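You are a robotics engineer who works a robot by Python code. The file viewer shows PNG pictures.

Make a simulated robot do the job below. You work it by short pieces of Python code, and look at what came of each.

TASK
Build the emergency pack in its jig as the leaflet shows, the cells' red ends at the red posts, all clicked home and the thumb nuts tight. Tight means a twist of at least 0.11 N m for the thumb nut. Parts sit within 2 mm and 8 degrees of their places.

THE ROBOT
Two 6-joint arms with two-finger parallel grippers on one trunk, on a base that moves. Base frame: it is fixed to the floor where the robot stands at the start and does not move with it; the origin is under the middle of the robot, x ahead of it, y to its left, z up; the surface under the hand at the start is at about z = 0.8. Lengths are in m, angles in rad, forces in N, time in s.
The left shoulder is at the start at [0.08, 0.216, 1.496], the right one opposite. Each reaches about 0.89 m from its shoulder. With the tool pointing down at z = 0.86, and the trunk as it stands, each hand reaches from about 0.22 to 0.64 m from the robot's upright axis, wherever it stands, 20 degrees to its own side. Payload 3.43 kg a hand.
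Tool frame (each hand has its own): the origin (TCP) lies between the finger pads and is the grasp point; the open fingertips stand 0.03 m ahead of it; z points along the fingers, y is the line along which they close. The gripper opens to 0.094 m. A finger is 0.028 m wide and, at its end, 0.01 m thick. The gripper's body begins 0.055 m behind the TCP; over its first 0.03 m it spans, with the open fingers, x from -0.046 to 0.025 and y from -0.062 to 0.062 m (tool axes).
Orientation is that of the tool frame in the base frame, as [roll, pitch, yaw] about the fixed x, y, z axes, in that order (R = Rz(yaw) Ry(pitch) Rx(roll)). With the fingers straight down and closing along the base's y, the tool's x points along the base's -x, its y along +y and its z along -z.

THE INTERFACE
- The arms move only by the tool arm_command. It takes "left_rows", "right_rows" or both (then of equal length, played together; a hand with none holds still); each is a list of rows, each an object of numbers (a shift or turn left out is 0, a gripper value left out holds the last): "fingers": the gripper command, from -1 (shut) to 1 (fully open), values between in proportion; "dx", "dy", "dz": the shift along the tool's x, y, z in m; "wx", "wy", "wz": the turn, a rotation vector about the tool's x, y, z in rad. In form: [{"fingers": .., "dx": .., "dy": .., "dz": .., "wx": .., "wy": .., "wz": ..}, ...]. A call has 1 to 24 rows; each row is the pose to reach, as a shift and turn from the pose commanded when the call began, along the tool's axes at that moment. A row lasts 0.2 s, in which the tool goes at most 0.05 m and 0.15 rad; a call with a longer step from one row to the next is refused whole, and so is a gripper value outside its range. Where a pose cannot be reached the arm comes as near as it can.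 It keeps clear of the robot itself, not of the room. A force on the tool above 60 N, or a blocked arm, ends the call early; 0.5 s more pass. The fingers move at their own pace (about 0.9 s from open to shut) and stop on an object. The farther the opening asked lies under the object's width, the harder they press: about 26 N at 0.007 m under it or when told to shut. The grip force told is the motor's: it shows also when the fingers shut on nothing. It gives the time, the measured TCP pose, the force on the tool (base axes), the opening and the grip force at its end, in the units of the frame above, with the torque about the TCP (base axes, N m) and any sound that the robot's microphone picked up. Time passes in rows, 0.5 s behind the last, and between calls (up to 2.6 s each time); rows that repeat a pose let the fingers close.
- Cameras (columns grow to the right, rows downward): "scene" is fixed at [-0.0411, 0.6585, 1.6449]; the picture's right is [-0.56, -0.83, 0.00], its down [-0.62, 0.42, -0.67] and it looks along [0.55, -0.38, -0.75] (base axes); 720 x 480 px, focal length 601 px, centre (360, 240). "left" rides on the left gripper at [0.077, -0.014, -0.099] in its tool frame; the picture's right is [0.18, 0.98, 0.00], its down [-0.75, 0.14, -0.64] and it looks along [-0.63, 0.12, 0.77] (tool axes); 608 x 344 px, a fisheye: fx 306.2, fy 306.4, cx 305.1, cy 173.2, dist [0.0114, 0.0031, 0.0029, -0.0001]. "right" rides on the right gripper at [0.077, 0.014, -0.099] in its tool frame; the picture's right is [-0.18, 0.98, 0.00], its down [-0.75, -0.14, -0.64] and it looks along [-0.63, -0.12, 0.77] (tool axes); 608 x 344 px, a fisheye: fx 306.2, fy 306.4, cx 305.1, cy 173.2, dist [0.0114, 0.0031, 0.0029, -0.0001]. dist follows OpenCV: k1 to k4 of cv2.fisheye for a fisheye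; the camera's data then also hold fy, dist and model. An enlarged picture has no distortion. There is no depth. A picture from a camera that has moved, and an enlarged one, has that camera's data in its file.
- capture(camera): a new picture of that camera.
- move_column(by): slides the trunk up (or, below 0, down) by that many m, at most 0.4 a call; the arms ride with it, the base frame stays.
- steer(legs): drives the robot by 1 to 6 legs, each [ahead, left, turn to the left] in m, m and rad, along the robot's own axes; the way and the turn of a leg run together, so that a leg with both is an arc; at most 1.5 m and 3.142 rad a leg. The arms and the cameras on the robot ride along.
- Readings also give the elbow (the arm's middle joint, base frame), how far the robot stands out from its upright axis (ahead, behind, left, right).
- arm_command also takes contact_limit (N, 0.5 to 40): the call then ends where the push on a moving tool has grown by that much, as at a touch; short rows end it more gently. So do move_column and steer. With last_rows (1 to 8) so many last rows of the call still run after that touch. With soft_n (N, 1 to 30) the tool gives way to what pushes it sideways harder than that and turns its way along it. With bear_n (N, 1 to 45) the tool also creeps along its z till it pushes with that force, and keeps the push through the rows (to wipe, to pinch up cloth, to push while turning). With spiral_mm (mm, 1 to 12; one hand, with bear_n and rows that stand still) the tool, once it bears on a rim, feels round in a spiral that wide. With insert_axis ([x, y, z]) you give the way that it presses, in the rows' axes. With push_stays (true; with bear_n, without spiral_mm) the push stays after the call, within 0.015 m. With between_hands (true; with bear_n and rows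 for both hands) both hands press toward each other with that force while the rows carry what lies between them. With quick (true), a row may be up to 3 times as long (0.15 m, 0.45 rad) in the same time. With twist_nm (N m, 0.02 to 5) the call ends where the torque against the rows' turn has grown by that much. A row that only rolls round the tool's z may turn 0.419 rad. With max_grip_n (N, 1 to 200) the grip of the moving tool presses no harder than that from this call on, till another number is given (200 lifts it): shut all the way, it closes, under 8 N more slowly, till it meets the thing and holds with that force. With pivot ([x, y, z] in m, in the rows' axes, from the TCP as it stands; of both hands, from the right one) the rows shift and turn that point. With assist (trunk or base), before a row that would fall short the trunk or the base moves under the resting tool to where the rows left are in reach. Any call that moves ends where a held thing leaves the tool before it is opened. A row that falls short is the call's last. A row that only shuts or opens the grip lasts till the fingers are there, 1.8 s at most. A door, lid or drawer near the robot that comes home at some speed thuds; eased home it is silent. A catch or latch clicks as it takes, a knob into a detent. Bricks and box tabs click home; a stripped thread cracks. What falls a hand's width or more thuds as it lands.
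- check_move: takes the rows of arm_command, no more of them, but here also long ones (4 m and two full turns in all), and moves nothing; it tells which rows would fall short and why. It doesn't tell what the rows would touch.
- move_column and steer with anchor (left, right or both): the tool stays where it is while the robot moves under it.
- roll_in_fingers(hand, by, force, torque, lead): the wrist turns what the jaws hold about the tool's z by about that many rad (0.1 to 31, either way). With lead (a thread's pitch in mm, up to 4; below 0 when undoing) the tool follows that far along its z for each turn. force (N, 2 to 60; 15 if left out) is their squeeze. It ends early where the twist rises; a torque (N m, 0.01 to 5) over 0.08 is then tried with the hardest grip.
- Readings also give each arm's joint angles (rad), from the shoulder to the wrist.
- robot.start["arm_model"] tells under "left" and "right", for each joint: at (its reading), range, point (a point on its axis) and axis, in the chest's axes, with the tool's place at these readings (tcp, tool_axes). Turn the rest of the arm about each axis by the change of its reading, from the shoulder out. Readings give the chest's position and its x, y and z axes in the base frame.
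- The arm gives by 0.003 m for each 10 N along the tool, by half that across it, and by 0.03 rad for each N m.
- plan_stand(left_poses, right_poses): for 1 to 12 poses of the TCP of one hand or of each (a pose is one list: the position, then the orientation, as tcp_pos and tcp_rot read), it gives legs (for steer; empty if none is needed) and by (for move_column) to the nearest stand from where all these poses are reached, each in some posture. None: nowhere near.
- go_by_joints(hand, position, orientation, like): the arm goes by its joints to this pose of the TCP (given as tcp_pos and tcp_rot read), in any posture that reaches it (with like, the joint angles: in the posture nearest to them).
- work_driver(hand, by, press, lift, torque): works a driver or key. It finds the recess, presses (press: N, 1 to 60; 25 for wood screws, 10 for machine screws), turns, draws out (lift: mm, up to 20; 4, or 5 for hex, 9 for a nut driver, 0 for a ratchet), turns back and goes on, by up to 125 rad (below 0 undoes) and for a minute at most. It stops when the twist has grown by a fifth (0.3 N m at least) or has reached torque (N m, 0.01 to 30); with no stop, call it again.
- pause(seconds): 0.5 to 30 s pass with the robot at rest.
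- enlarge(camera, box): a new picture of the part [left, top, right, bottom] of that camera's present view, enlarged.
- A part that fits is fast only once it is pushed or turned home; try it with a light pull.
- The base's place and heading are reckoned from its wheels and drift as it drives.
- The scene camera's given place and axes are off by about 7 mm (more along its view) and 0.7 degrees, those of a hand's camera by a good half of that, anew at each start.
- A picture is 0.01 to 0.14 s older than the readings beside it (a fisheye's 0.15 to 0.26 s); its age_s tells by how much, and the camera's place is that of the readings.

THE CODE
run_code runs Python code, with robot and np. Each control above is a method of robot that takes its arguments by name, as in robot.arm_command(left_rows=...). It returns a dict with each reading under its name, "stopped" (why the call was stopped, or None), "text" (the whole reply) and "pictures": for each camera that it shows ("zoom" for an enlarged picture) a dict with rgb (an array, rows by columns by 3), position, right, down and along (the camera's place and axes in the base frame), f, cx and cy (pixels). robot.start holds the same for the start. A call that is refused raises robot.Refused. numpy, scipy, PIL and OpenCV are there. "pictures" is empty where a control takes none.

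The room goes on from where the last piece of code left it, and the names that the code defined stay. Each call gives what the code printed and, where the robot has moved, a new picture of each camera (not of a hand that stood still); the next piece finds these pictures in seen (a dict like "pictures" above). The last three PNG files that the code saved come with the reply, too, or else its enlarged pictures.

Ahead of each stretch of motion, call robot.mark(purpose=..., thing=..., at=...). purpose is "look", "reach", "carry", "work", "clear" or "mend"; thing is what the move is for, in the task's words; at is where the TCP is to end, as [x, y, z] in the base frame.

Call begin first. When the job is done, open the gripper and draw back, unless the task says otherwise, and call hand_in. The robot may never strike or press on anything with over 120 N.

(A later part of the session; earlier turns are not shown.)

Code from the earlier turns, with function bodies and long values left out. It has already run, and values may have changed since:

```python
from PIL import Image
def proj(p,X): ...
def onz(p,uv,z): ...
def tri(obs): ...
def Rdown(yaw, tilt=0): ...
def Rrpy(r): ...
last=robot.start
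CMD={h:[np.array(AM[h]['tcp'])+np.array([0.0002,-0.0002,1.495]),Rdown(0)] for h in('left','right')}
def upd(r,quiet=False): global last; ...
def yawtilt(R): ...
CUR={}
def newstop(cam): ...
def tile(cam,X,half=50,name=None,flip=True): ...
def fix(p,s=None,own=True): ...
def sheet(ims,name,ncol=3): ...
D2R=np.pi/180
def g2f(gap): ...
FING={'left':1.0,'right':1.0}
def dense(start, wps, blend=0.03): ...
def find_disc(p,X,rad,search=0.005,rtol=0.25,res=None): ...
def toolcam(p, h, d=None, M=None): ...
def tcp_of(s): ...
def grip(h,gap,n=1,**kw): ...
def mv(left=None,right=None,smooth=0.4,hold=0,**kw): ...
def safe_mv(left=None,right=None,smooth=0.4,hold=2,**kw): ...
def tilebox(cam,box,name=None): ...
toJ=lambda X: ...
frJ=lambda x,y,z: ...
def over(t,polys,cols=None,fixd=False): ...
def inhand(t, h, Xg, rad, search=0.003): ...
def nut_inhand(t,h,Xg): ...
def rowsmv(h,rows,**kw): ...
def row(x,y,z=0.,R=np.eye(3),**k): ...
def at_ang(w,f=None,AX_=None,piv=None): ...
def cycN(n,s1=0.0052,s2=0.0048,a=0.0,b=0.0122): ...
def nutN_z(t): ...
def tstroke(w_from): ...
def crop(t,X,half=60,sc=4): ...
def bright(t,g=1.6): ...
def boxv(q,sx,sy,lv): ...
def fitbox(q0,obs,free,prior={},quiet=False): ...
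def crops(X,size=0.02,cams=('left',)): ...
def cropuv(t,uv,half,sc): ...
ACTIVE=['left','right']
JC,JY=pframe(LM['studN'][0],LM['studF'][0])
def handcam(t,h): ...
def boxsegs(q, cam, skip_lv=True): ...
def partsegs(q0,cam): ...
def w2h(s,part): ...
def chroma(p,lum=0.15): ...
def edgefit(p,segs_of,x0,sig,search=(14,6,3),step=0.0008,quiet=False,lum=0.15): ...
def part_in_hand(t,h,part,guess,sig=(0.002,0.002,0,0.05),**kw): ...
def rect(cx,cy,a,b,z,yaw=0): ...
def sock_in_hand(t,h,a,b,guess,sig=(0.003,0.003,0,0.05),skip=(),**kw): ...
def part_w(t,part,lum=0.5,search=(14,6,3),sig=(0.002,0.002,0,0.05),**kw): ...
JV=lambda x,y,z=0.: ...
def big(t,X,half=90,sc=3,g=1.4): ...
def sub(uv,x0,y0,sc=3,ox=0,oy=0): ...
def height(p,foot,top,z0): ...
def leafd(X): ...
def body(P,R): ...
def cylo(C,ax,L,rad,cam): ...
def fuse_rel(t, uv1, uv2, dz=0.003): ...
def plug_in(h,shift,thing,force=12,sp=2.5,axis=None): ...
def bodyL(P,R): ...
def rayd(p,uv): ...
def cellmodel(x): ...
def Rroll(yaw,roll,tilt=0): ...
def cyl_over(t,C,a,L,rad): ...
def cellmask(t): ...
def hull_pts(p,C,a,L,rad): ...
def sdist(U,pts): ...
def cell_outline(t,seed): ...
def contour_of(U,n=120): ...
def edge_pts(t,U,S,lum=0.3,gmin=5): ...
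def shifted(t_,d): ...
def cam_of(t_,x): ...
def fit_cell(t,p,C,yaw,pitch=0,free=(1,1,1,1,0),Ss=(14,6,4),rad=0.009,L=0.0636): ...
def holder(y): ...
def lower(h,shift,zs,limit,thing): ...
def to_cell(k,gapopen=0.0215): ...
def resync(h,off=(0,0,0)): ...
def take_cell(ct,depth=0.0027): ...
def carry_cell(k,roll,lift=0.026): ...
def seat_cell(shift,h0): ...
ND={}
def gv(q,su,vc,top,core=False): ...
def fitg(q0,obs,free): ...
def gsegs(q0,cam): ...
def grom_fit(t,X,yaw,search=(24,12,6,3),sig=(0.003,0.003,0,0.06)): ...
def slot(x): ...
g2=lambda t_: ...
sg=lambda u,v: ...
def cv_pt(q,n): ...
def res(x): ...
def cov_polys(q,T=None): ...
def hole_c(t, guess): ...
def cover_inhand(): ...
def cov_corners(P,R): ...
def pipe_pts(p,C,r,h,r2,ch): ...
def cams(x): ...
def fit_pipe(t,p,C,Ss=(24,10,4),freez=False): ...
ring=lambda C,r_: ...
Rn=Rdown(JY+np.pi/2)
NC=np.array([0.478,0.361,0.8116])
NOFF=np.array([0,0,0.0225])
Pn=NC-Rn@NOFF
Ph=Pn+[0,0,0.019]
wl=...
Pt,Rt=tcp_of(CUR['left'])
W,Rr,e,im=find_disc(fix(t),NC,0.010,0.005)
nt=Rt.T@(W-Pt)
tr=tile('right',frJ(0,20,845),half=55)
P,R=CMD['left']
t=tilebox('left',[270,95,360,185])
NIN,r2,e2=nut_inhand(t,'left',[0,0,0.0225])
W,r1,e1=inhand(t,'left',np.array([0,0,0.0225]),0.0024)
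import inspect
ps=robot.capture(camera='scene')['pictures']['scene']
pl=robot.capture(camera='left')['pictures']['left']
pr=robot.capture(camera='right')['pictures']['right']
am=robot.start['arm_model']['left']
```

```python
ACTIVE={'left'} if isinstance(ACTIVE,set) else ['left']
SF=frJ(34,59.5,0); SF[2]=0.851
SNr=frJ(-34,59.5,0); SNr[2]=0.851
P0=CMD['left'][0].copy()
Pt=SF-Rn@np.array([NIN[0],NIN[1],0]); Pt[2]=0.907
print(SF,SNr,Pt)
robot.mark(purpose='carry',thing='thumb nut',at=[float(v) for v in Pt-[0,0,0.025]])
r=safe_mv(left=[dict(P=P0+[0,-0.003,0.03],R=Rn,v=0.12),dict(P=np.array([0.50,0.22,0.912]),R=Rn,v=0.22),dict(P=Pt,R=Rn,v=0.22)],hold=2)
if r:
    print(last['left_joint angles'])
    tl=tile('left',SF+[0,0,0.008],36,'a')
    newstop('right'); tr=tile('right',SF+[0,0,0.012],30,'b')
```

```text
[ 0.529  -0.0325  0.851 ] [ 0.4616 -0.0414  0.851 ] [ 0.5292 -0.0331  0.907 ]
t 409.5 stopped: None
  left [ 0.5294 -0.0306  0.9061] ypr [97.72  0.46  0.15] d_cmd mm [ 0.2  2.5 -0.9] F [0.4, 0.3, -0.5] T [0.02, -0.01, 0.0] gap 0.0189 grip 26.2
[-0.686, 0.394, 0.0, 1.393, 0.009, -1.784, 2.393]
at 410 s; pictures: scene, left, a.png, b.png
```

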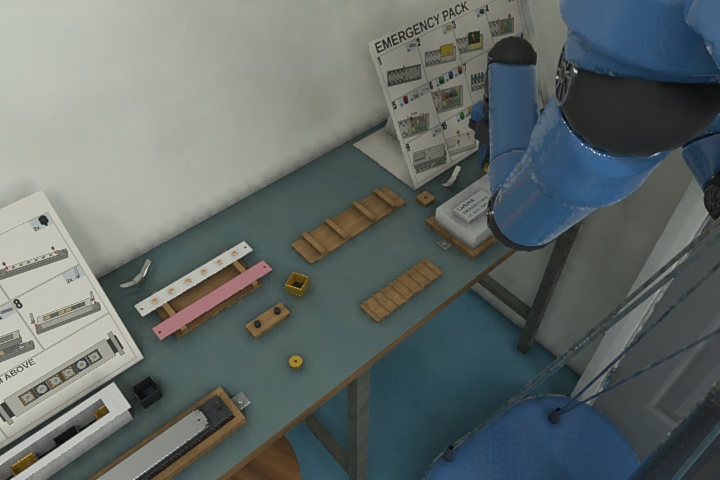

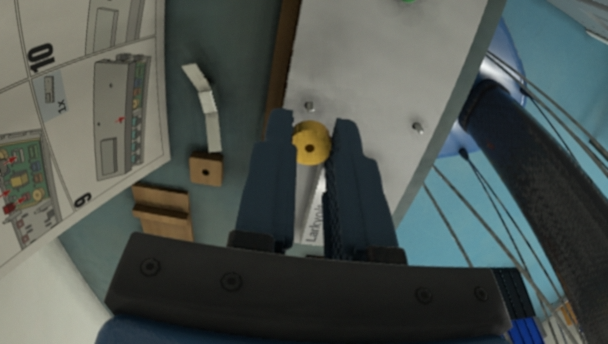

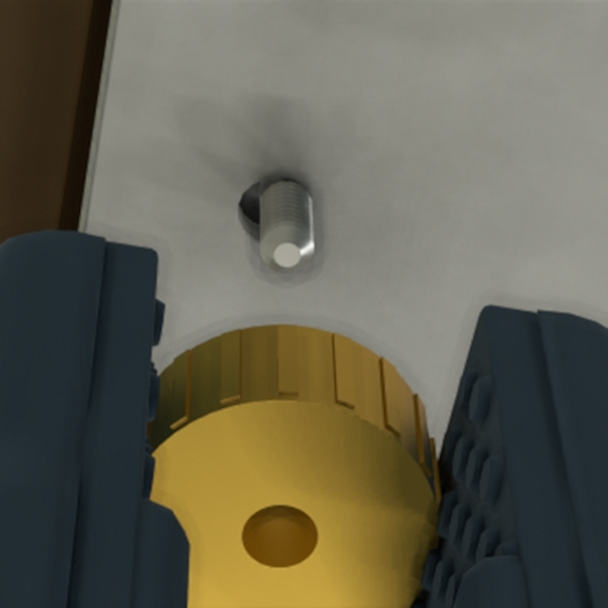

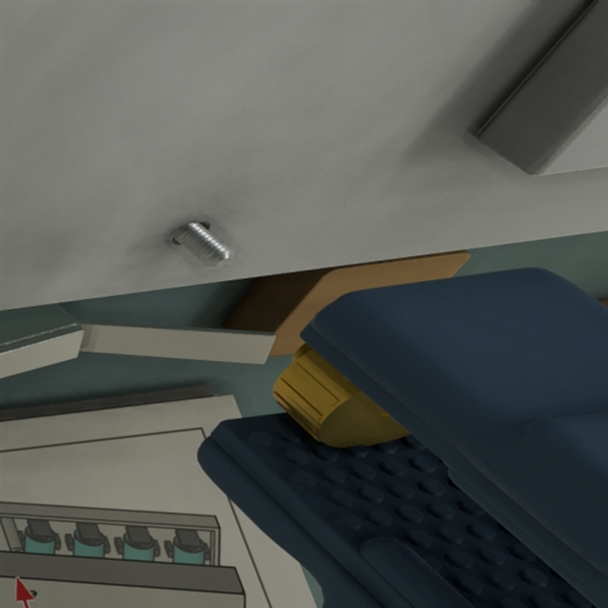

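```python
pL,pR=fix(tl),fix(tr)
X,e=tri([(pL,(287,255)),(pR,(226,257))]); print('tri',X,e,toJ(X))
for z in(0.850,0.851,0.852): print(z,onz(pL,(287,255),z),onz(pR,(226,257),z))
Pm,Rm=tcp_of(CUR['left']); print('tcp',Pm,yawtilt(Rm))
t2=tile('left',Pm+Rm@NIN,36)
Wn,r2,e2=nut_inhand(t2,'left',NIN); print('nut in hand',Wn*1000,r2,e2)
St=onz(pL,(287,255),0.851); print('stud in tool',Rm.T@(St-Pm)*1000)
Nb=Pm+Rm@np.array([Wn[0],Wn[1],Wn[2]+0.012]); print('nut bottom',Nb,'shift',(St-Nb)*1000)
# second stud and light pipe as checks
t3=tile('left',SNr,20,'a'); t4=tile('right',SNr,14,'b'); t5=tile('right',St,12,'c')
```

```text
tri [ 0.5293 -0.0313  0.8505] [array([ 4.3, 13.3]), array([-8.7,  0.9])] [ 34.38  60.66 850.55]
0.85 [ 0.5298 -0.0319  0.85  ] [ 0.5297 -0.0291  0.85  ]
0.851 [ 0.53   -0.0324  0.851 ] [ 0.5287 -0.0305  0.851 ]
0.852 [ 0.5302 -0.0329  0.852 ] [ 0.5277 -0.032   0.852 ]
tcp [ 0.5305 -0.031   0.9082] [97.7465  0.4633  0.0927]
nut in hand [-0.5607  0.0574 23.1432] 0.010071287420737958 0.00013895799738803286
stud in tool [ 0.9089  0.5863 57.1672]
nut bottom [ 0.5303 -0.0307  0.873 ] shift [ -0.3372  -1.7087 -22.0105]
at 410 s; pictures: a.png, b.png, c.png
```

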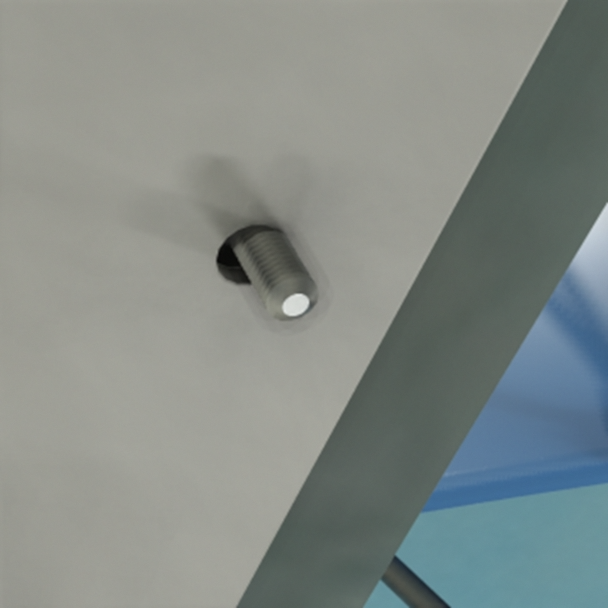

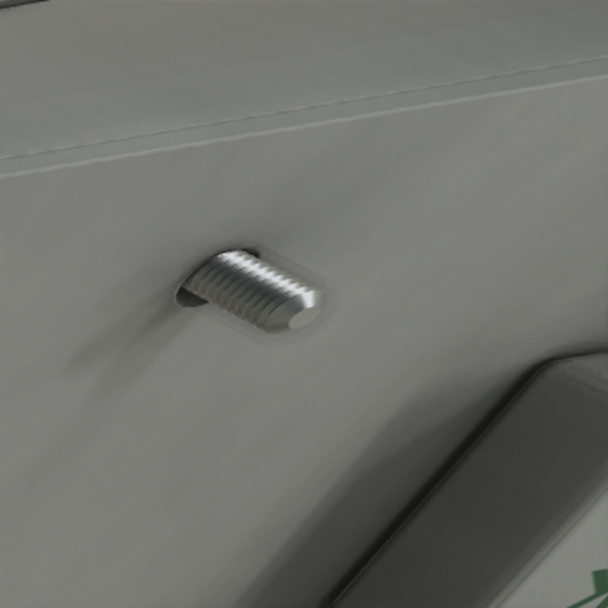

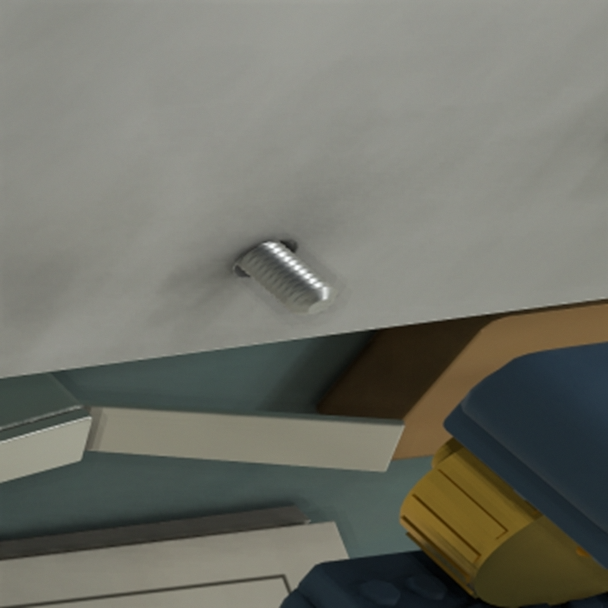

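```python
p3=fix(t3)
for z in(0.849,0.850,0.851,0.852,0.853):
    a=onz(pL,(287,255),z); b=onz(p3,(295,305),z); print(z,a,b,round(np.linalg.norm(a-b)*1000,2), toJ(a)[:2],toJ(b)[:2])
p4,p5=fix(t4),fix(t5)
for z in(0.849,0.850,0.851,0.852,0.853):
    a=onz(p5,(318,307),z); b=onz(p4,(302,319),z); print('R',z,a,b,round(np.linalg.norm(a-b)*1000,2), toJ(a)[:2],toJ(b)[:2])
Nt=Pm+Rm@Wn; ax=Rm[:,2]
t6=tile('right',Nt,16)
im=over(t6,[ring(Nt,0.01007),ring(Nt+ax*0.008,0.01007),ring(Nt,0.0024)])
Image.fromarray(bright(im) if False else im).save('a.png')
```

```text
0.849 [ 0.5296 -0.0314  0.849 ] [ 0.4607 -0.0407  0.849 ] 69.58 [34.73 60.45] [-34.85  60.27]
0.85 [ 0.5298 -0.0319  0.85  ] [ 0.4613 -0.0412  0.85  ] 69.12 [34.85 59.93] [-34.28  59.75]
0.851 [ 0.53   -0.0324  0.851 ] [ 0.462  -0.0416  0.851 ] 68.67 [34.96 59.41] [-33.71  59.24]
0.852 [ 0.5302 -0.0329  0.852 ] [ 0.4626 -0.042   0.852 ] 68.22 [35.08 58.89] [-33.14  58.72]
0.853 [ 0.5304 -0.0334  0.853 ] [ 0.4632 -0.0425  0.853 ] 67.76 [35.2  58.37] [-32.57  58.2 ]
R 0.849 [ 0.532  -0.0272  0.849 ] [ 0.4633 -0.0366  0.849 ] 69.37 [37.67 64.31] [-31.7   64.03]
R 0.85 [ 0.5311 -0.0287  0.85  ] [ 0.4627 -0.038   0.85  ] 68.97 [36.49 62.99] [-32.48  62.72]
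R 0.851 [ 0.5301 -0.0301  0.851 ] [ 0.4621 -0.0394  0.851 ] 68.58 [35.32 61.68] [-33.26  61.41]
R 0.852 [ 0.5291 -0.0316  0.852 ] [ 0.4615 -0.0408  0.852 ] 68.19 [34.15 60.37] [-34.04  60.1 ]
R 0.853 [ 0.5281 -0.033   0.853 ] [ 0.4609 -0.0422  0.853 ] 67.8 [32.98 59.06] [-34.81  58.79]
at 410 s; pictures: a.png
```

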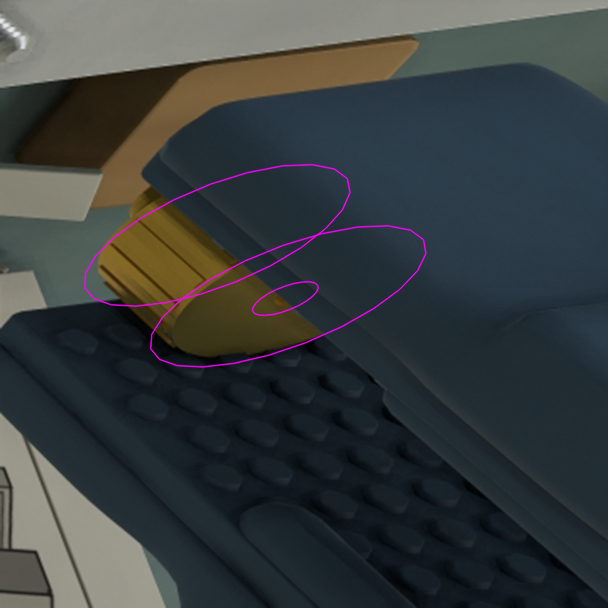

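```python
St=onz(pL,(287,255),0.852); sh=St-Nb; sh[2]=0; print(sh*1000)
SNr=onz(p3,(295,305),0.852); SF=St.copy()
r=lower('left',sh,[5,10,15,19,22,24,26,28,30,32],3.0,'thumb nut')
Pm,Rm=tcp_of(CUR['left']); print('tcp',Pm,'nut axis',Pm+Rm@Wn)
tl2=tile('left',Pm+Rm@Wn,40,'a'); newstop('right'); tr2=tile('right',SF,16,'b')
```

```text
[-0.1525 -2.2078  0.    ]
t 411.2 stopped: stopped in row 6 (left hand): the force on the tool changed by as much as was asked; the commanded pose now lies on the row's line, as far along as the tool got
  left [ 0.5297 -0.0346  0.8875] ypr [97.67  0.4   0.38] d_cmd mm [0. 0. 0.] F [-0.2, 0.1, 0.3] T [0.0, 0.03, -0.01] gap 0.0189 grip 26.7
tcp [ 0.5299 -0.0332  0.8866] nut axis [ 0.5297 -0.0328  0.8634]
at 411 s; pictures: scene, left, a.png, b.png
```

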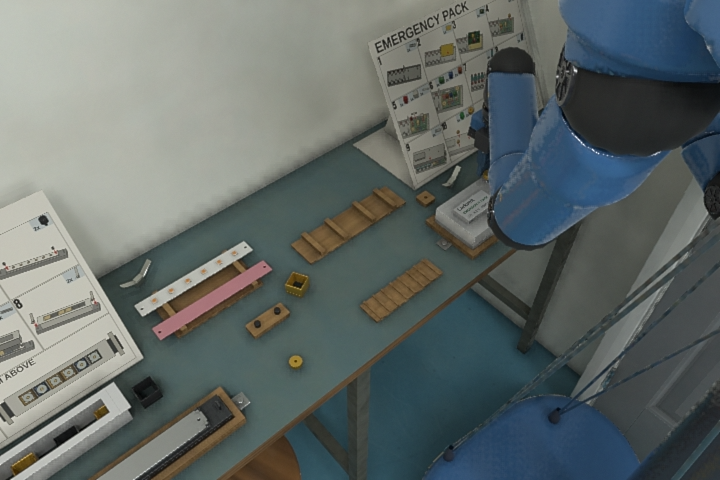

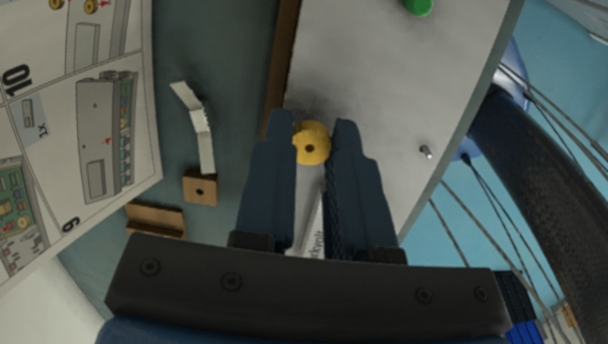

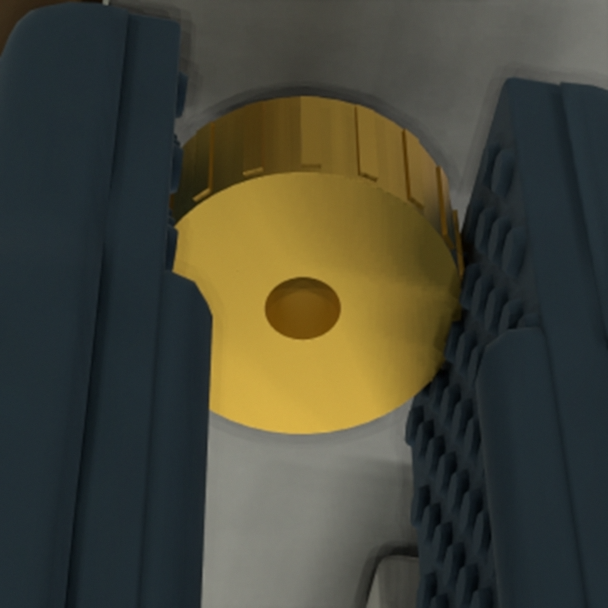

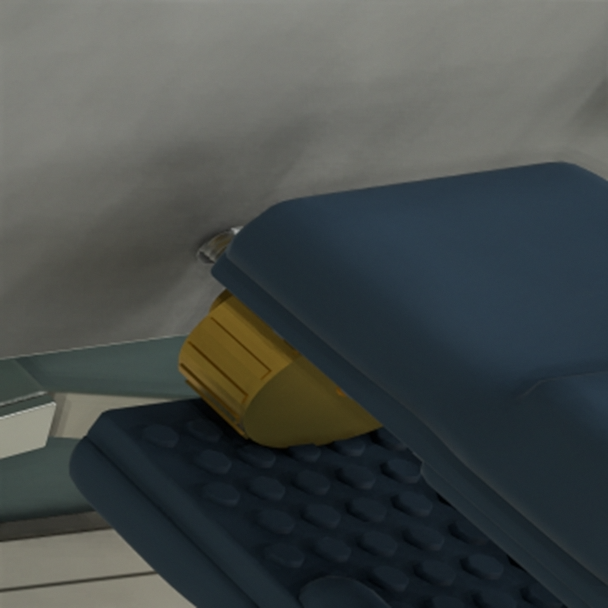

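```python
t3b=tile('left',SNr,20,'a'); p3b=fix(t3b)
print(proj(p3b,SNr))
Wn2,r2,e2=nut_inhand(tl2,'left',Wn); print(Wn2*1000)
Nt=Pm+Rm@Wn2; ax=Rm[:,2]
t6=tile('right',SF-[0,0,0.002],8)
off=np.array([-0.0017,0.0008,0])
im=over(t6,[ring(Nt+off,0.01007),ring(Nt+off+ax*0.008,0.01007),ring(Nt+off+ax*0.012,0.006),ring(SF+off,0.001),ring(SF+off-[0,0,0.009],0.002)])
Image.fromarray(im).save('b.png'); Image.fromarray(np.clip(t6['rgb']*1.8,0,255).astype(np.uint8)).save('c.png')
```

```text
[297.0863 307.59  ]
[-0.6502  0.0717 23.2653]
at 411 s; pictures: a.png, b.png, c.png
```

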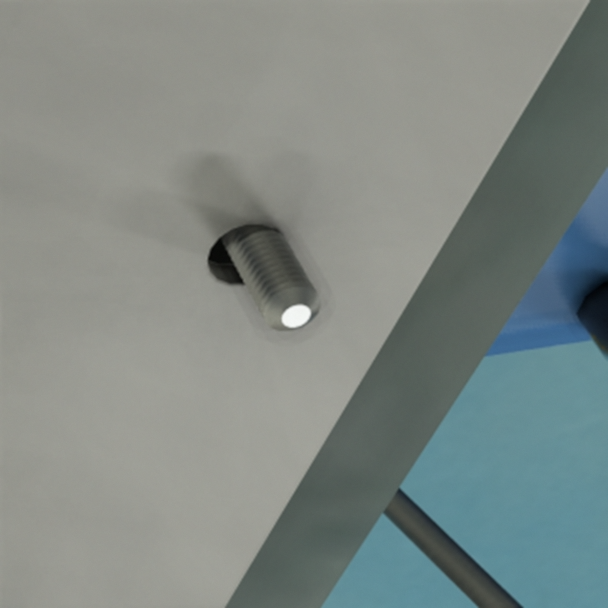

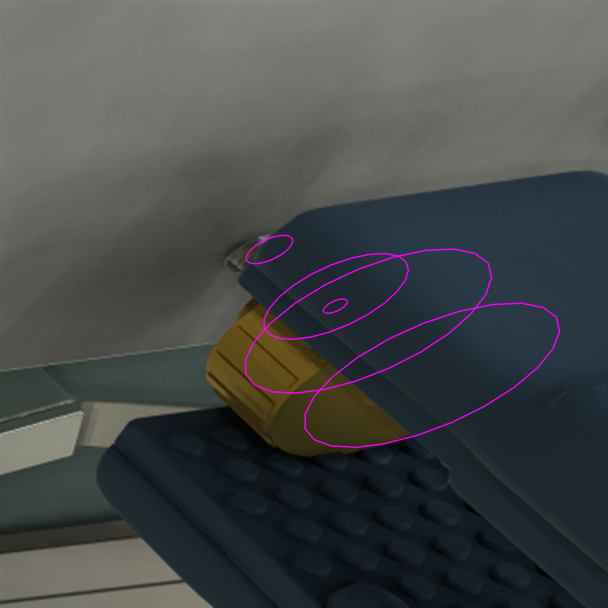

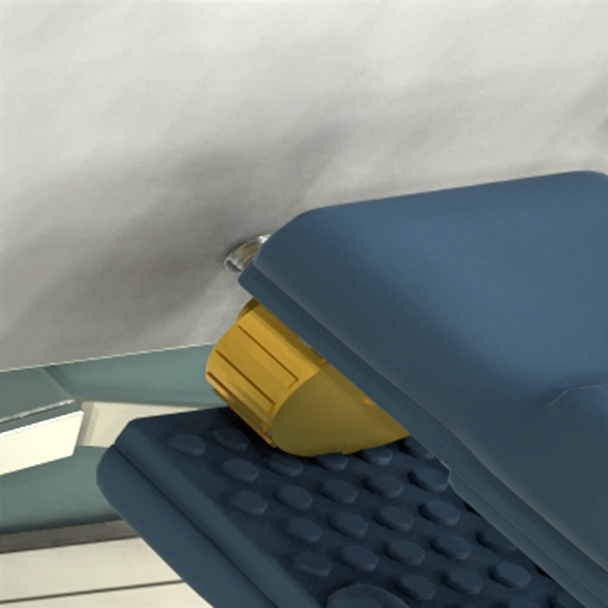

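```python
robot.mark(purpose='work',thing='thumb nut',at=[0.530,-0.033,0.881])
R_=CMD['left'][1]; dn=R_.T@np.array([0,0,-1.])
r=rowsmv('left',[row(0,0,0)]*2,bear_n=8,spiral_mm=2,insert_axis=[float(v) for v in dn])
CMD['left']=[np.array(r['left_tcp_pos']),R_]; newstop('left')
Pm,Rm=tcp_of(CUR['left'])
tl2=tile('left',Pm+Rm@Wn,40,'a'); Wn2,r2,e2=nut_inhand(tl2,'left',Wn); print('tcp',Pm,'nut',Wn2*1000,Pm+Rm@Wn2)
newstop('right'); tr2=tile('right',SF,16,'b'); t3b=tile('left',SNr,20,'c'); print(proj(fix(t3b),SNr))
```

```text
t 426.6 stopped: stopped in row 2 (left hand): it sank and bears again, or is held from two sides; the commanded pose is now the measured one
  left [ 0.5284 -0.0323  0.8803] ypr [97.9   1.2   0.55] d_cmd mm [0. 0. 0.] F [-2.2, -2.3, 0.5] T [-0.05, 0.04, -0.03] gap 0.0187 grip 26.8
   | the left tool went since the first touch: [-0.0004, 0.0021, -0.0011]
   mean force, tool axes [-0.72  1.41 -7.32]
tcp [ 0.5295 -0.0307  0.8795] nut [ 0.0102  0.1469 22.3273] [ 0.5292 -0.0313  0.8572]
[297.0364 306.6706]
at 427 s; pictures: scene, left, a.png, b.png, c.png
```

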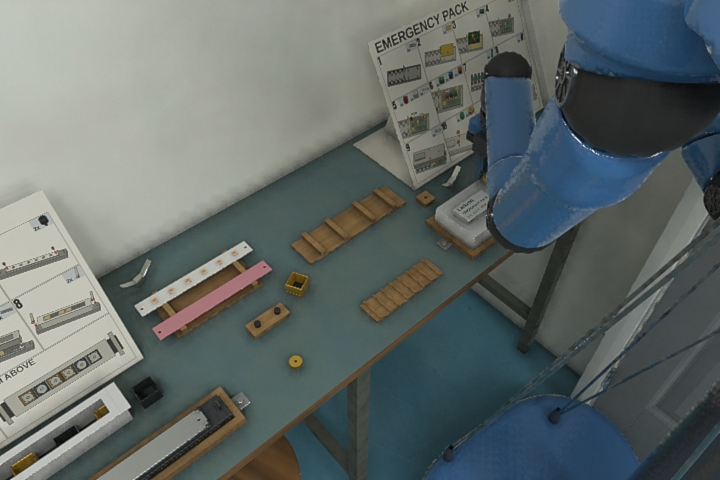

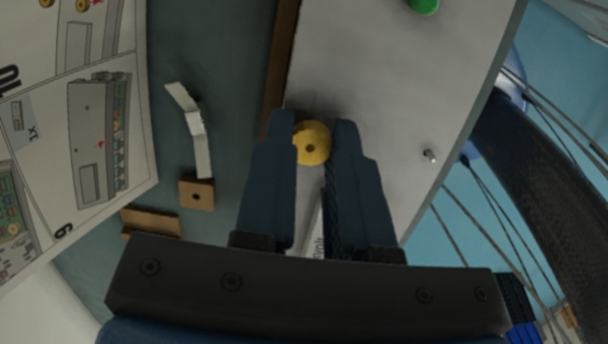

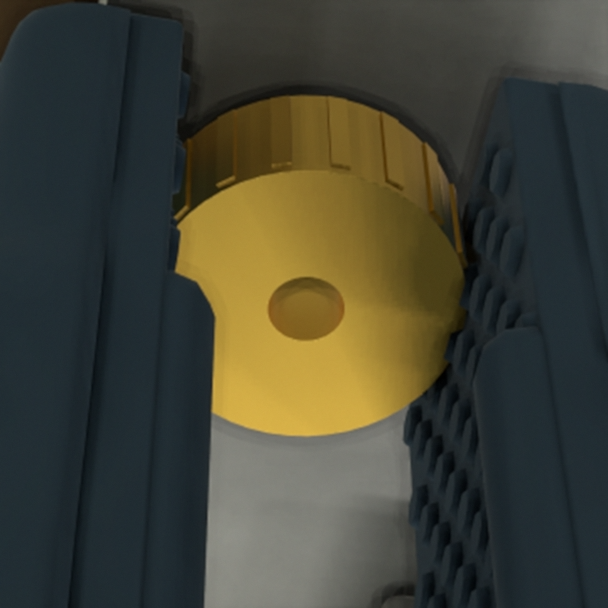

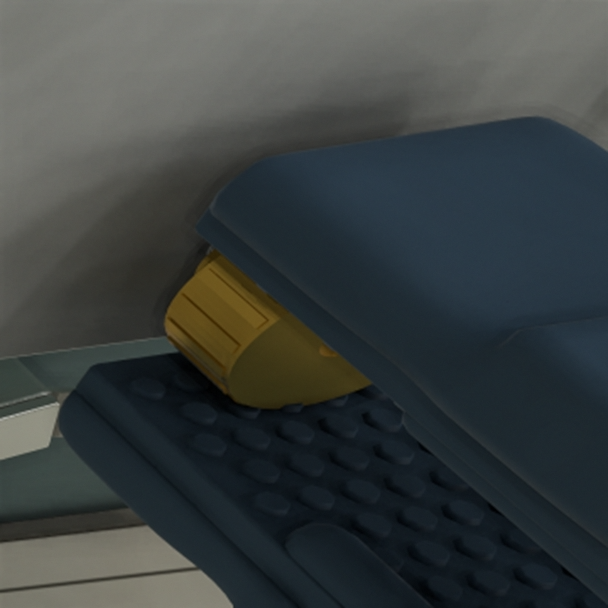

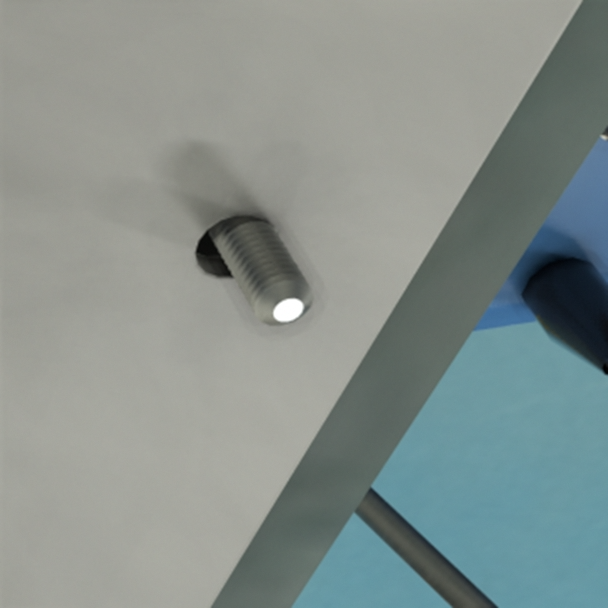

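```python
robot.mark(purpose='work',thing='thumb nut',at=[0.529,-0.032,0.878])
r=robot.roll_in_fingers(hand='left',by=30,force=15,torque=0.16,lead=0.7)
CMD['left']=[np.array(r['left_tcp_pos']),Rrpy(r['left_tcp_rot'])]; upd(r); print(last['left_joint angles'])
FING['left']=g2f(last['left_finger_gap'])
newstop('left'); Pm,Rm=tcp_of(CUR['left'])
tl2=tile('left',SF+[0,0,0.003],40,'a'); Wn3,r2,e2=nut_inhand(tl2,'left',Rm.T@(SF+[0,0,0.003]-Pm)); print('tcp',Pm,'nut',Wn3*1000,Pm+Rm@Wn3,e2)
newstop('right'); tr2=tile('right',SF,16,'b')
```

```text
t 485.9 stopped: None
  left [ 0.5294 -0.0332  0.8771] ypr [167.05  -0.74   0.89] d_cmd mm [0. 0. 0.] F [0.0, 0.5, 0.7] T [-0.01, 0.0, -0.02] gap 0.0298 grip 0.0
   | fingers rolled: 20.769
   | strokes: 7
[-0.682, 0.396, 0.0, 1.297, 0.021, -1.695, -2.683]
tcp [ 0.5286 -0.0325  0.8774] nut [-0.9044  0.3438 22.2069] [ 0.5272 -0.0329  0.8552] 6.165964487825441e-05
at 486 s; pictures: scene, left, a.png, b.png
```

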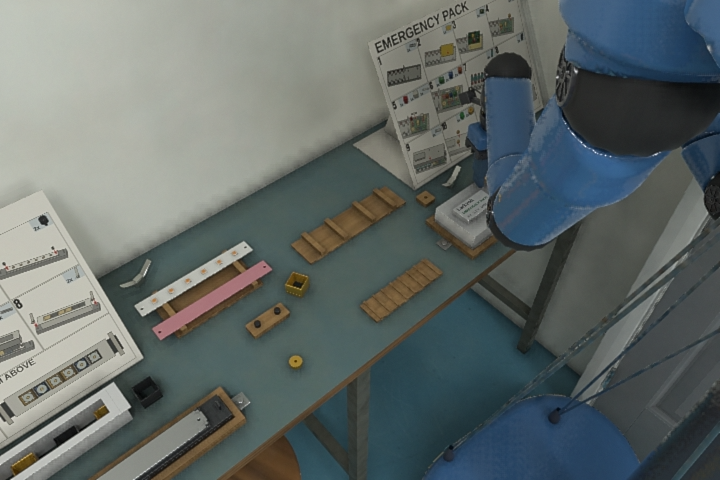

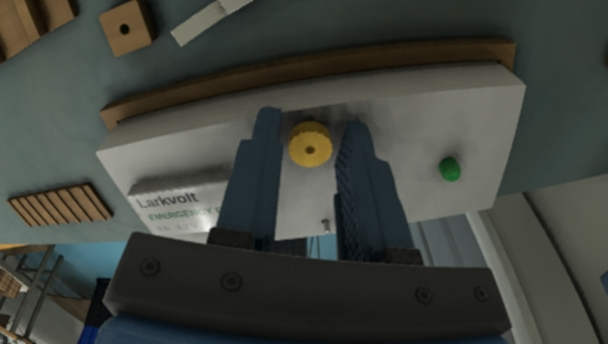

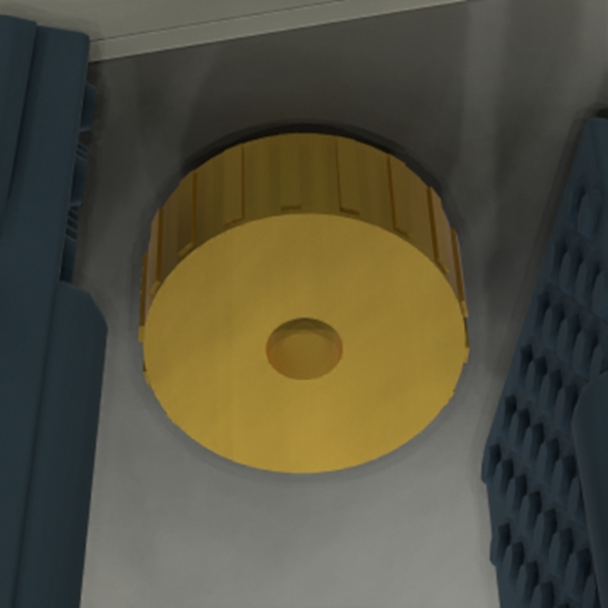

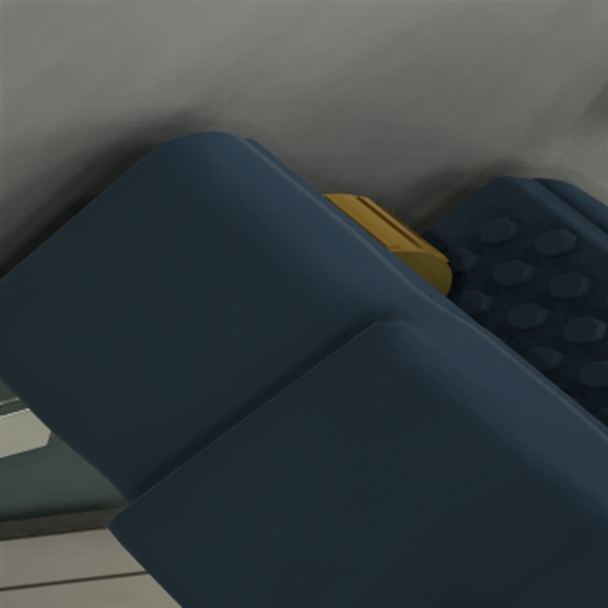

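```python
robot.mark(purpose='work',thing='thumb nut',at=[0.529,-0.033,0.877])
r=robot.roll_in_fingers(hand='left',by=12,force=15,torque=0.16,lead=0.7)
CMD['left']=[np.array(r['left_tcp_pos']),Rrpy(r['left_tcp_rot'])]; upd(r); print(last['left_joint angles'])
FING['left']=g2f(last['left_finger_gap'])
newstop('left'); Pm,Rm=tcp_of(CUR['left'])
tl2=tile('left',SF+[0,0,0.003],40,'a'); Wn3,r2,e2=nut_inhand(tl2,'left',Rm.T@(SF+[0,0,0.003]-Pm)); print('tcp',Pm,'nut',Wn3*1000,Pm+Rm@Wn3,e2)
newstop('right'); tr2=tile('right',SF,16,'b')
```

```text
t 521.8 stopped: it turns too hard, or the strokes slip, at about 0.15 N m
  left [ 0.5295 -0.033   0.8762] ypr [-104.54   -0.63   -0.61] d_cmd mm [0. 0. 0.] F [0.3, -0.1, -0.9] T [-0.02, -0.02, -0.02] gap 0.0305 grip 0.0
   | fingers rolled: 4.049
   | strokes: 4
   | stopped: it turns too hard, or the strokes slip, at about 0.15 N m
[-0.688, 0.398, 0.0, 1.29, 0.014, -1.693, -1.138]
tcp [ 0.5284 -0.0329  0.8768] nut [ 1.3733 -0.4484 19.4074] [ 0.5281 -0.0316  0.8574] 0.00018332704709797708
at 522 s; pictures: scene, left, a.png, b.png
```

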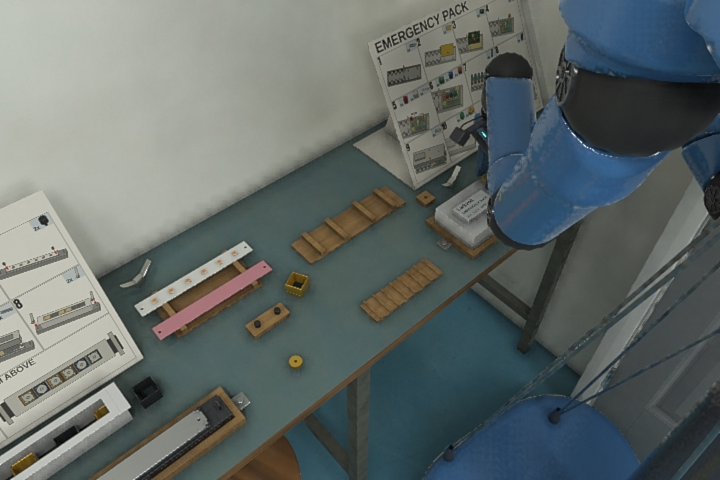

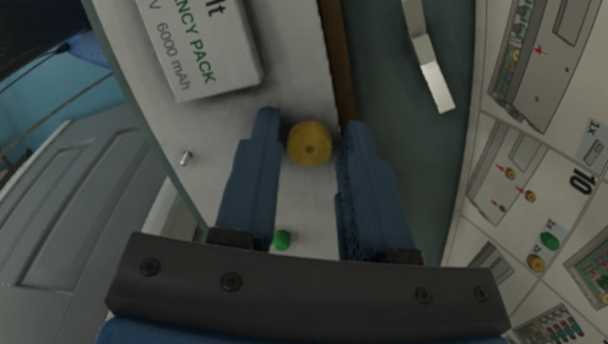

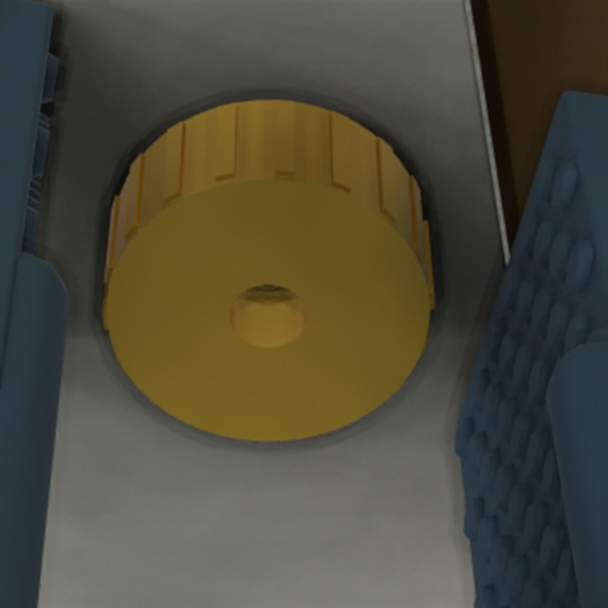

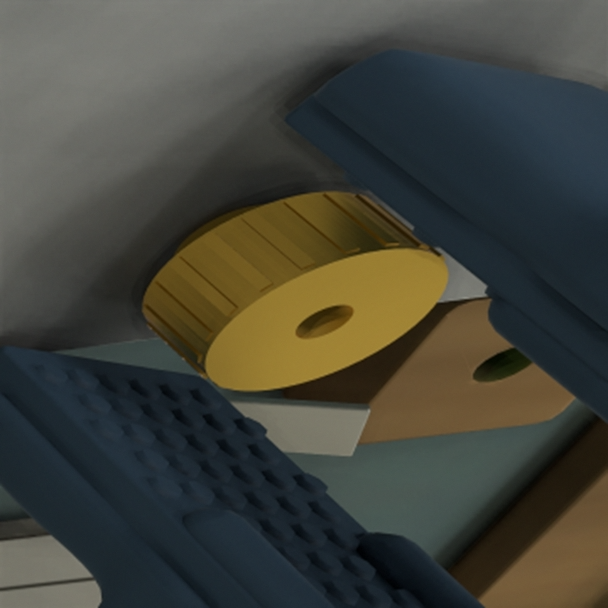

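```python
print(type(ND),ND.keys() if hasattr(ND,'keys') else '')
t=ND['c4']; W,Rr,e,im=find_disc(fix(t),np.array([0.413,0.467,0.8116]),0.010,0.008); print('old tile',W,Rr,e)
newstop('scene'); ts=tile('scene',W,16,'a'); W2,Rr2,e2,im2=find_disc(fix(ts),W,0.010,0.008); print('scene',W2,Rr2,e2)
sheet([im,im2],'b')
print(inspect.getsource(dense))
```

```text
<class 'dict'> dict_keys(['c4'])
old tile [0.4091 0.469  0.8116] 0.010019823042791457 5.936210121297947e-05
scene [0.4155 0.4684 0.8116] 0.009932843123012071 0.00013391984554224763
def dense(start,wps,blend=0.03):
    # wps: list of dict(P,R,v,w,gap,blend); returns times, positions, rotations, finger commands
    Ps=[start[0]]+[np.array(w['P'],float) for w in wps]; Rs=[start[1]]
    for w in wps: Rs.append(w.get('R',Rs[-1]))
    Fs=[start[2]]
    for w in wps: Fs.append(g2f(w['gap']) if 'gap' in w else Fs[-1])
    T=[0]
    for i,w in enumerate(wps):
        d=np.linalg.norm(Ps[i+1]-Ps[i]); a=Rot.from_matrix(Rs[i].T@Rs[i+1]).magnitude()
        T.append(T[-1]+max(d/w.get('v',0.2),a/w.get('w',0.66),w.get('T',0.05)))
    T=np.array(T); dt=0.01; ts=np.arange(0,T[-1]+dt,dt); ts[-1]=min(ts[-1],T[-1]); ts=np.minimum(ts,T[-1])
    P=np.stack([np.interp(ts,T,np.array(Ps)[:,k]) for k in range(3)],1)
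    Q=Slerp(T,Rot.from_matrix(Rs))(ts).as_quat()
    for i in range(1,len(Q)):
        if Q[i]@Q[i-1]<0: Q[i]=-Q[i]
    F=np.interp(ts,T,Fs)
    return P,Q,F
at 522 s; pictures: a.png, b.png
```

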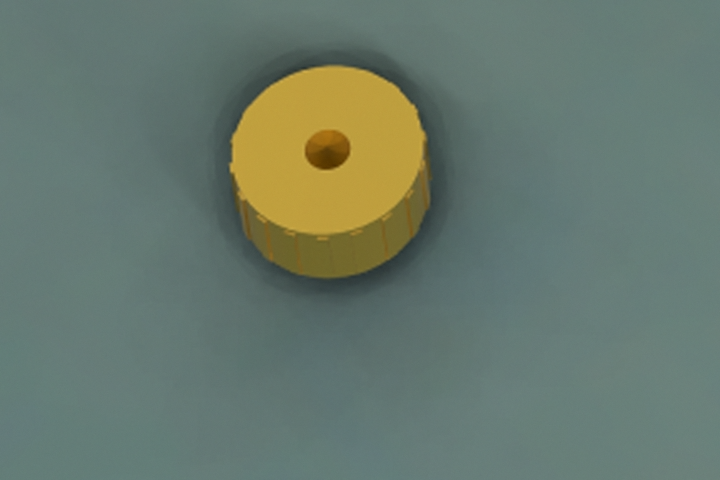

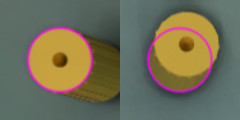

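```python
Rd=Rdown(-30*D2R)
P0,R0=CMD['left'][0].copy(),CMD['left'][1].copy()
D0=np.array([0.413,0.468,0.8116]); Ph=D0+[0,0,0.0225+0.019]
Rm1=Rdown(-100*D2R); Rm2=Rdown(-42*D2R)
robot.mark(purpose='reach',thing='thumb nut',at=[0.413,0.468,0.834])
r=safe_mv(left=[dict(P=P0+[0,0,0.034],R=R0,v=0.12),dict(P=np.array([0.515,0.03,0.918]),R=Rdown(-95*D2R),v=0.2,gap=0.036),dict(P=np.array([0.425,0.43,0.89]),R=Rdown(-38*D2R),v=0.22),dict(P=Ph,R=Rd,v=0.13)],hold=2)
if r:
    print(last['left_joint angles'])
    tl=tile('left',D0,40,'a'); W,Rr,e,im=find_disc(fix(tl),D0,0.010,0.008); print(W,Rr,e); sheet([im],'b')
    Pm,Rm=tcp_of(CUR['left']); print('tcp',Pm,'nut in tool',Rm.T@(W-Pm)*1000)
    newstop('right'); tr=tile('right',SF,16,'c')
```

```text
t 525.6 stopped: None
  left [0.411  0.4675 0.8535] ypr [-29.71  -0.34   0.32] d_cmd mm [-2.  -0.5  0.4] F [0.0, 0.0, 0.4] T [0.0, 0.01, 0.0] gap 0.0357 grip 0.0
[0.616, -0.099, 0.0, 1.857, 0.003, -1.752, -1.136]
[0.4085 0.4685 0.8116] 0.009996185665933527 5.4643507849306166e-05
tcp [0.4106 0.4661 0.8541] nut in tool [ 3.1926  0.9459 42.4878]
at 526 s; pictures: scene, left, a.png, b.png, c.png
```

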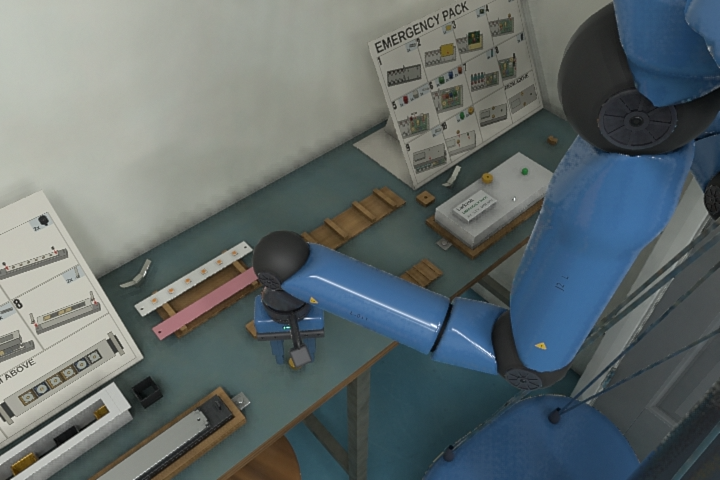

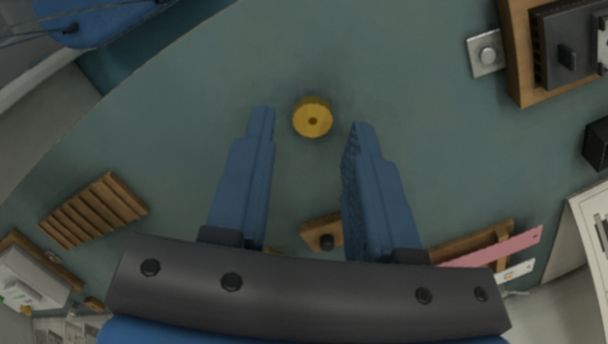

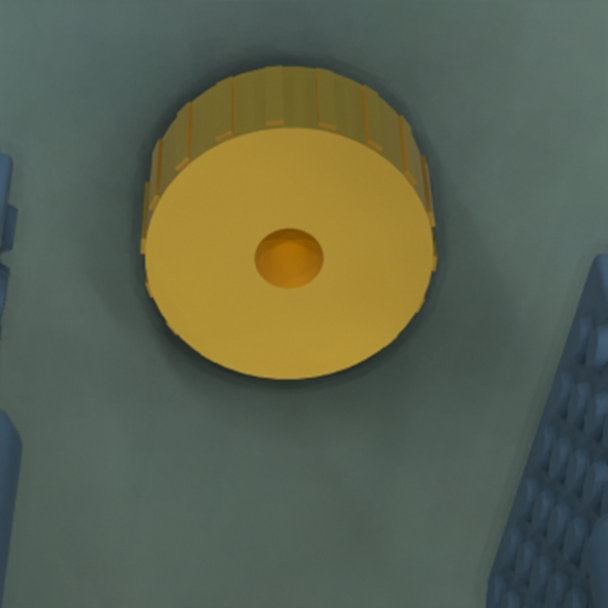

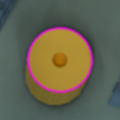

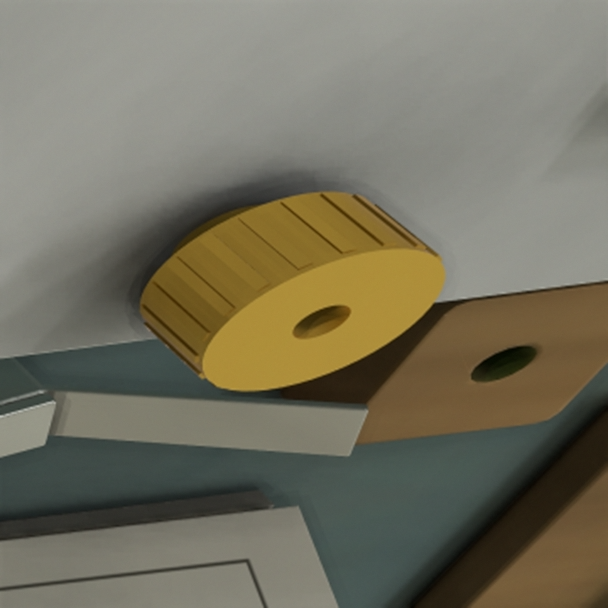

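```python
sh=W-Pm+[0,0,0.0227]; print(sh*1000)
Pg=CMD['left'][0]+sh
robot.mark(purpose='reach',thing='thumb nut',at=[float(v) for v in Pg])
r=mv(left=[dict(P=CMD['left'][0]+[sh[0],sh[1],-0.007],R=Rd,v=0.05),dict(P=Pg,R=Rd,v=0.05)])
r=grip('left',0)
newstop('left'); Pm,Rm=tcp_of(CUR['left'])
tl=tile('left',Pm+Rm@NIN,36,'a'); Wn,r2,e2=nut_inhand(tl,'left',NIN); print('nut in hand',Wn*1000,r2,e2)
# near stud from the parked right camera
t4=tile('right',SNr,14,'b')
```

```text
[ -2.1014   2.4332 -19.7966]
t 526.7 stopped: None
  left [0.4088 0.471  0.8347] ypr [-29.71  -0.34   0.32] d_cmd mm [-2.1  0.6  1.4] F [0.2, 0.1, -0.3] T [-0.01, -0.01, -0.04] gap 0.0357 grip 0.1
t 527.5 stopped: None
  left [0.409  0.4711 0.8345] ypr [-29.71  -0.34   0.32] d_cmd mm [-1.9  0.7  1.2] F [-0.6, 0.4, 0.2] T [0.03, -0.03, 0.01] gap 0.0188 grip 26.0
nut in hand [-1.2913  0.3977 24.6101] 0.009946669632216023 0.00012580985182643814
at 528 s; pictures: scene, left, a.png, b.png
```

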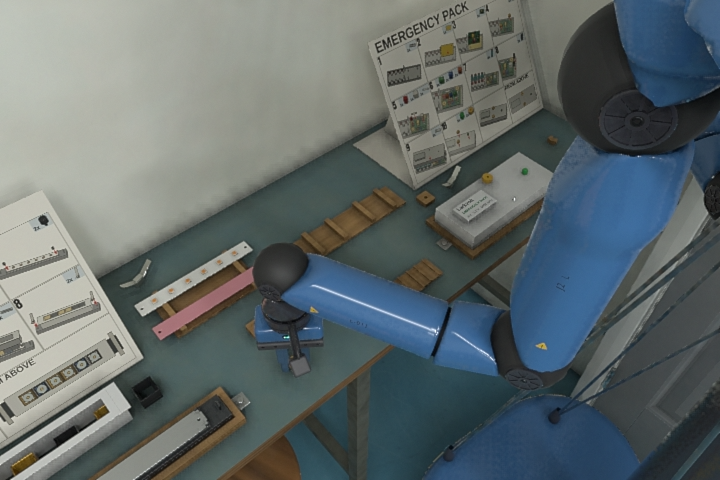

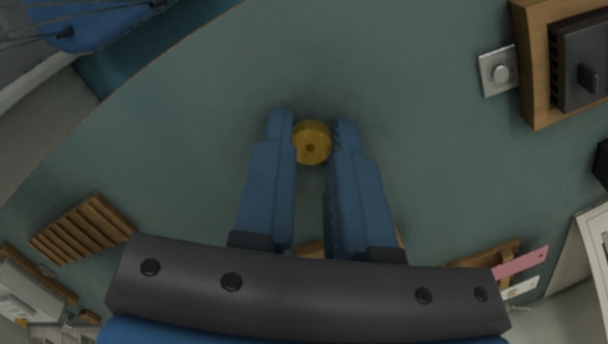

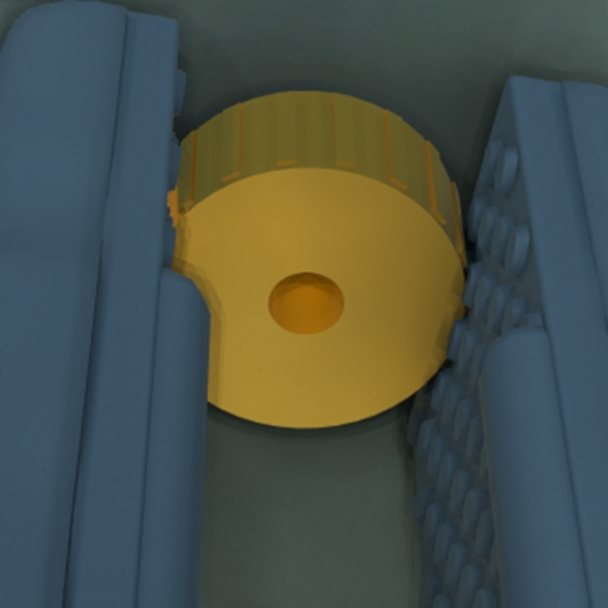

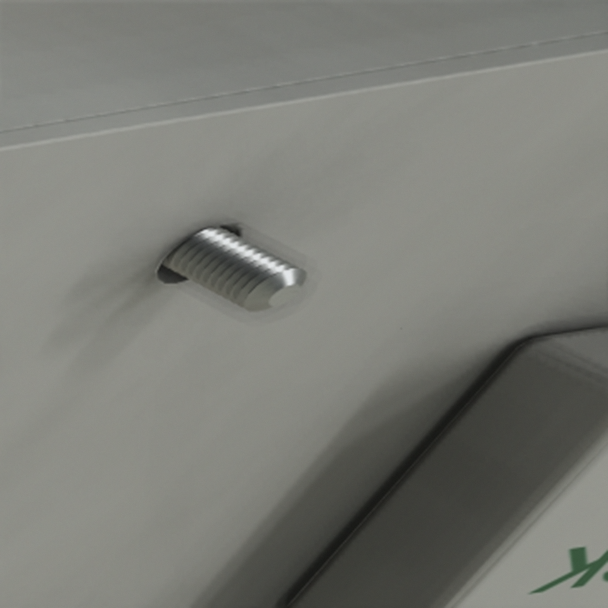

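```python
c=toolcam({},'left')['position']; Wn=c+(Wn-c)*(0.0233-c[2])/(Wn[2]-c[2]); print(Wn*1000)
print(onz(fix(t4),(285,297),0.851))
SN1=np.array([0.4618,-0.0412,0.851])
P0=CMD['left'][0].copy()
Pt=SN1-Rd@np.array([Wn[0],Wn[1],0]); Pt[2]=0.905; Pt[1]-=0.001
robot.mark(purpose='carry',thing='thumb nut',at=[float(v) for v in Pt-[0,0,0.025]])
r=safe_mv(left=[dict(P=P0+[0,-0.003,0.03],R=Rd,v=0.12),dict(P=np.array([0.43,0.32,0.912]),R=Rd,v=0.22),dict(P=Pt,R=Rd,v=0.22)],hold=2)
if r:
    print(last['left_joint angles'])
    tl=tile('left',SN1+[0,0,0.006],30,'a')
    newstop('right'); tr=tile('right',SN1+[0,0,0.012],26,'b')
    tf=tile('left',SF+[0,0,0.003],30,'c')
```

```text
[-0.3826  0.2085 23.3   ]
[ 0.4616 -0.0418  0.851 ]
t 531.2 stopped: None
  left [ 0.4607 -0.0396  0.9057] ypr [-29.71  -0.06  -0.03] d_cmd mm [-0.7  2.6  0.7] F [-0.6, 1.5, 0.8] T [0.0, -0.02, 0.02] gap 0.0188 grip 26.1
[-0.803, 0.269, 0.0, 1.574, 0.002, -1.84, 0.284]
at 531 s; pictures: scene, left, a.png, b.png, c.png
```

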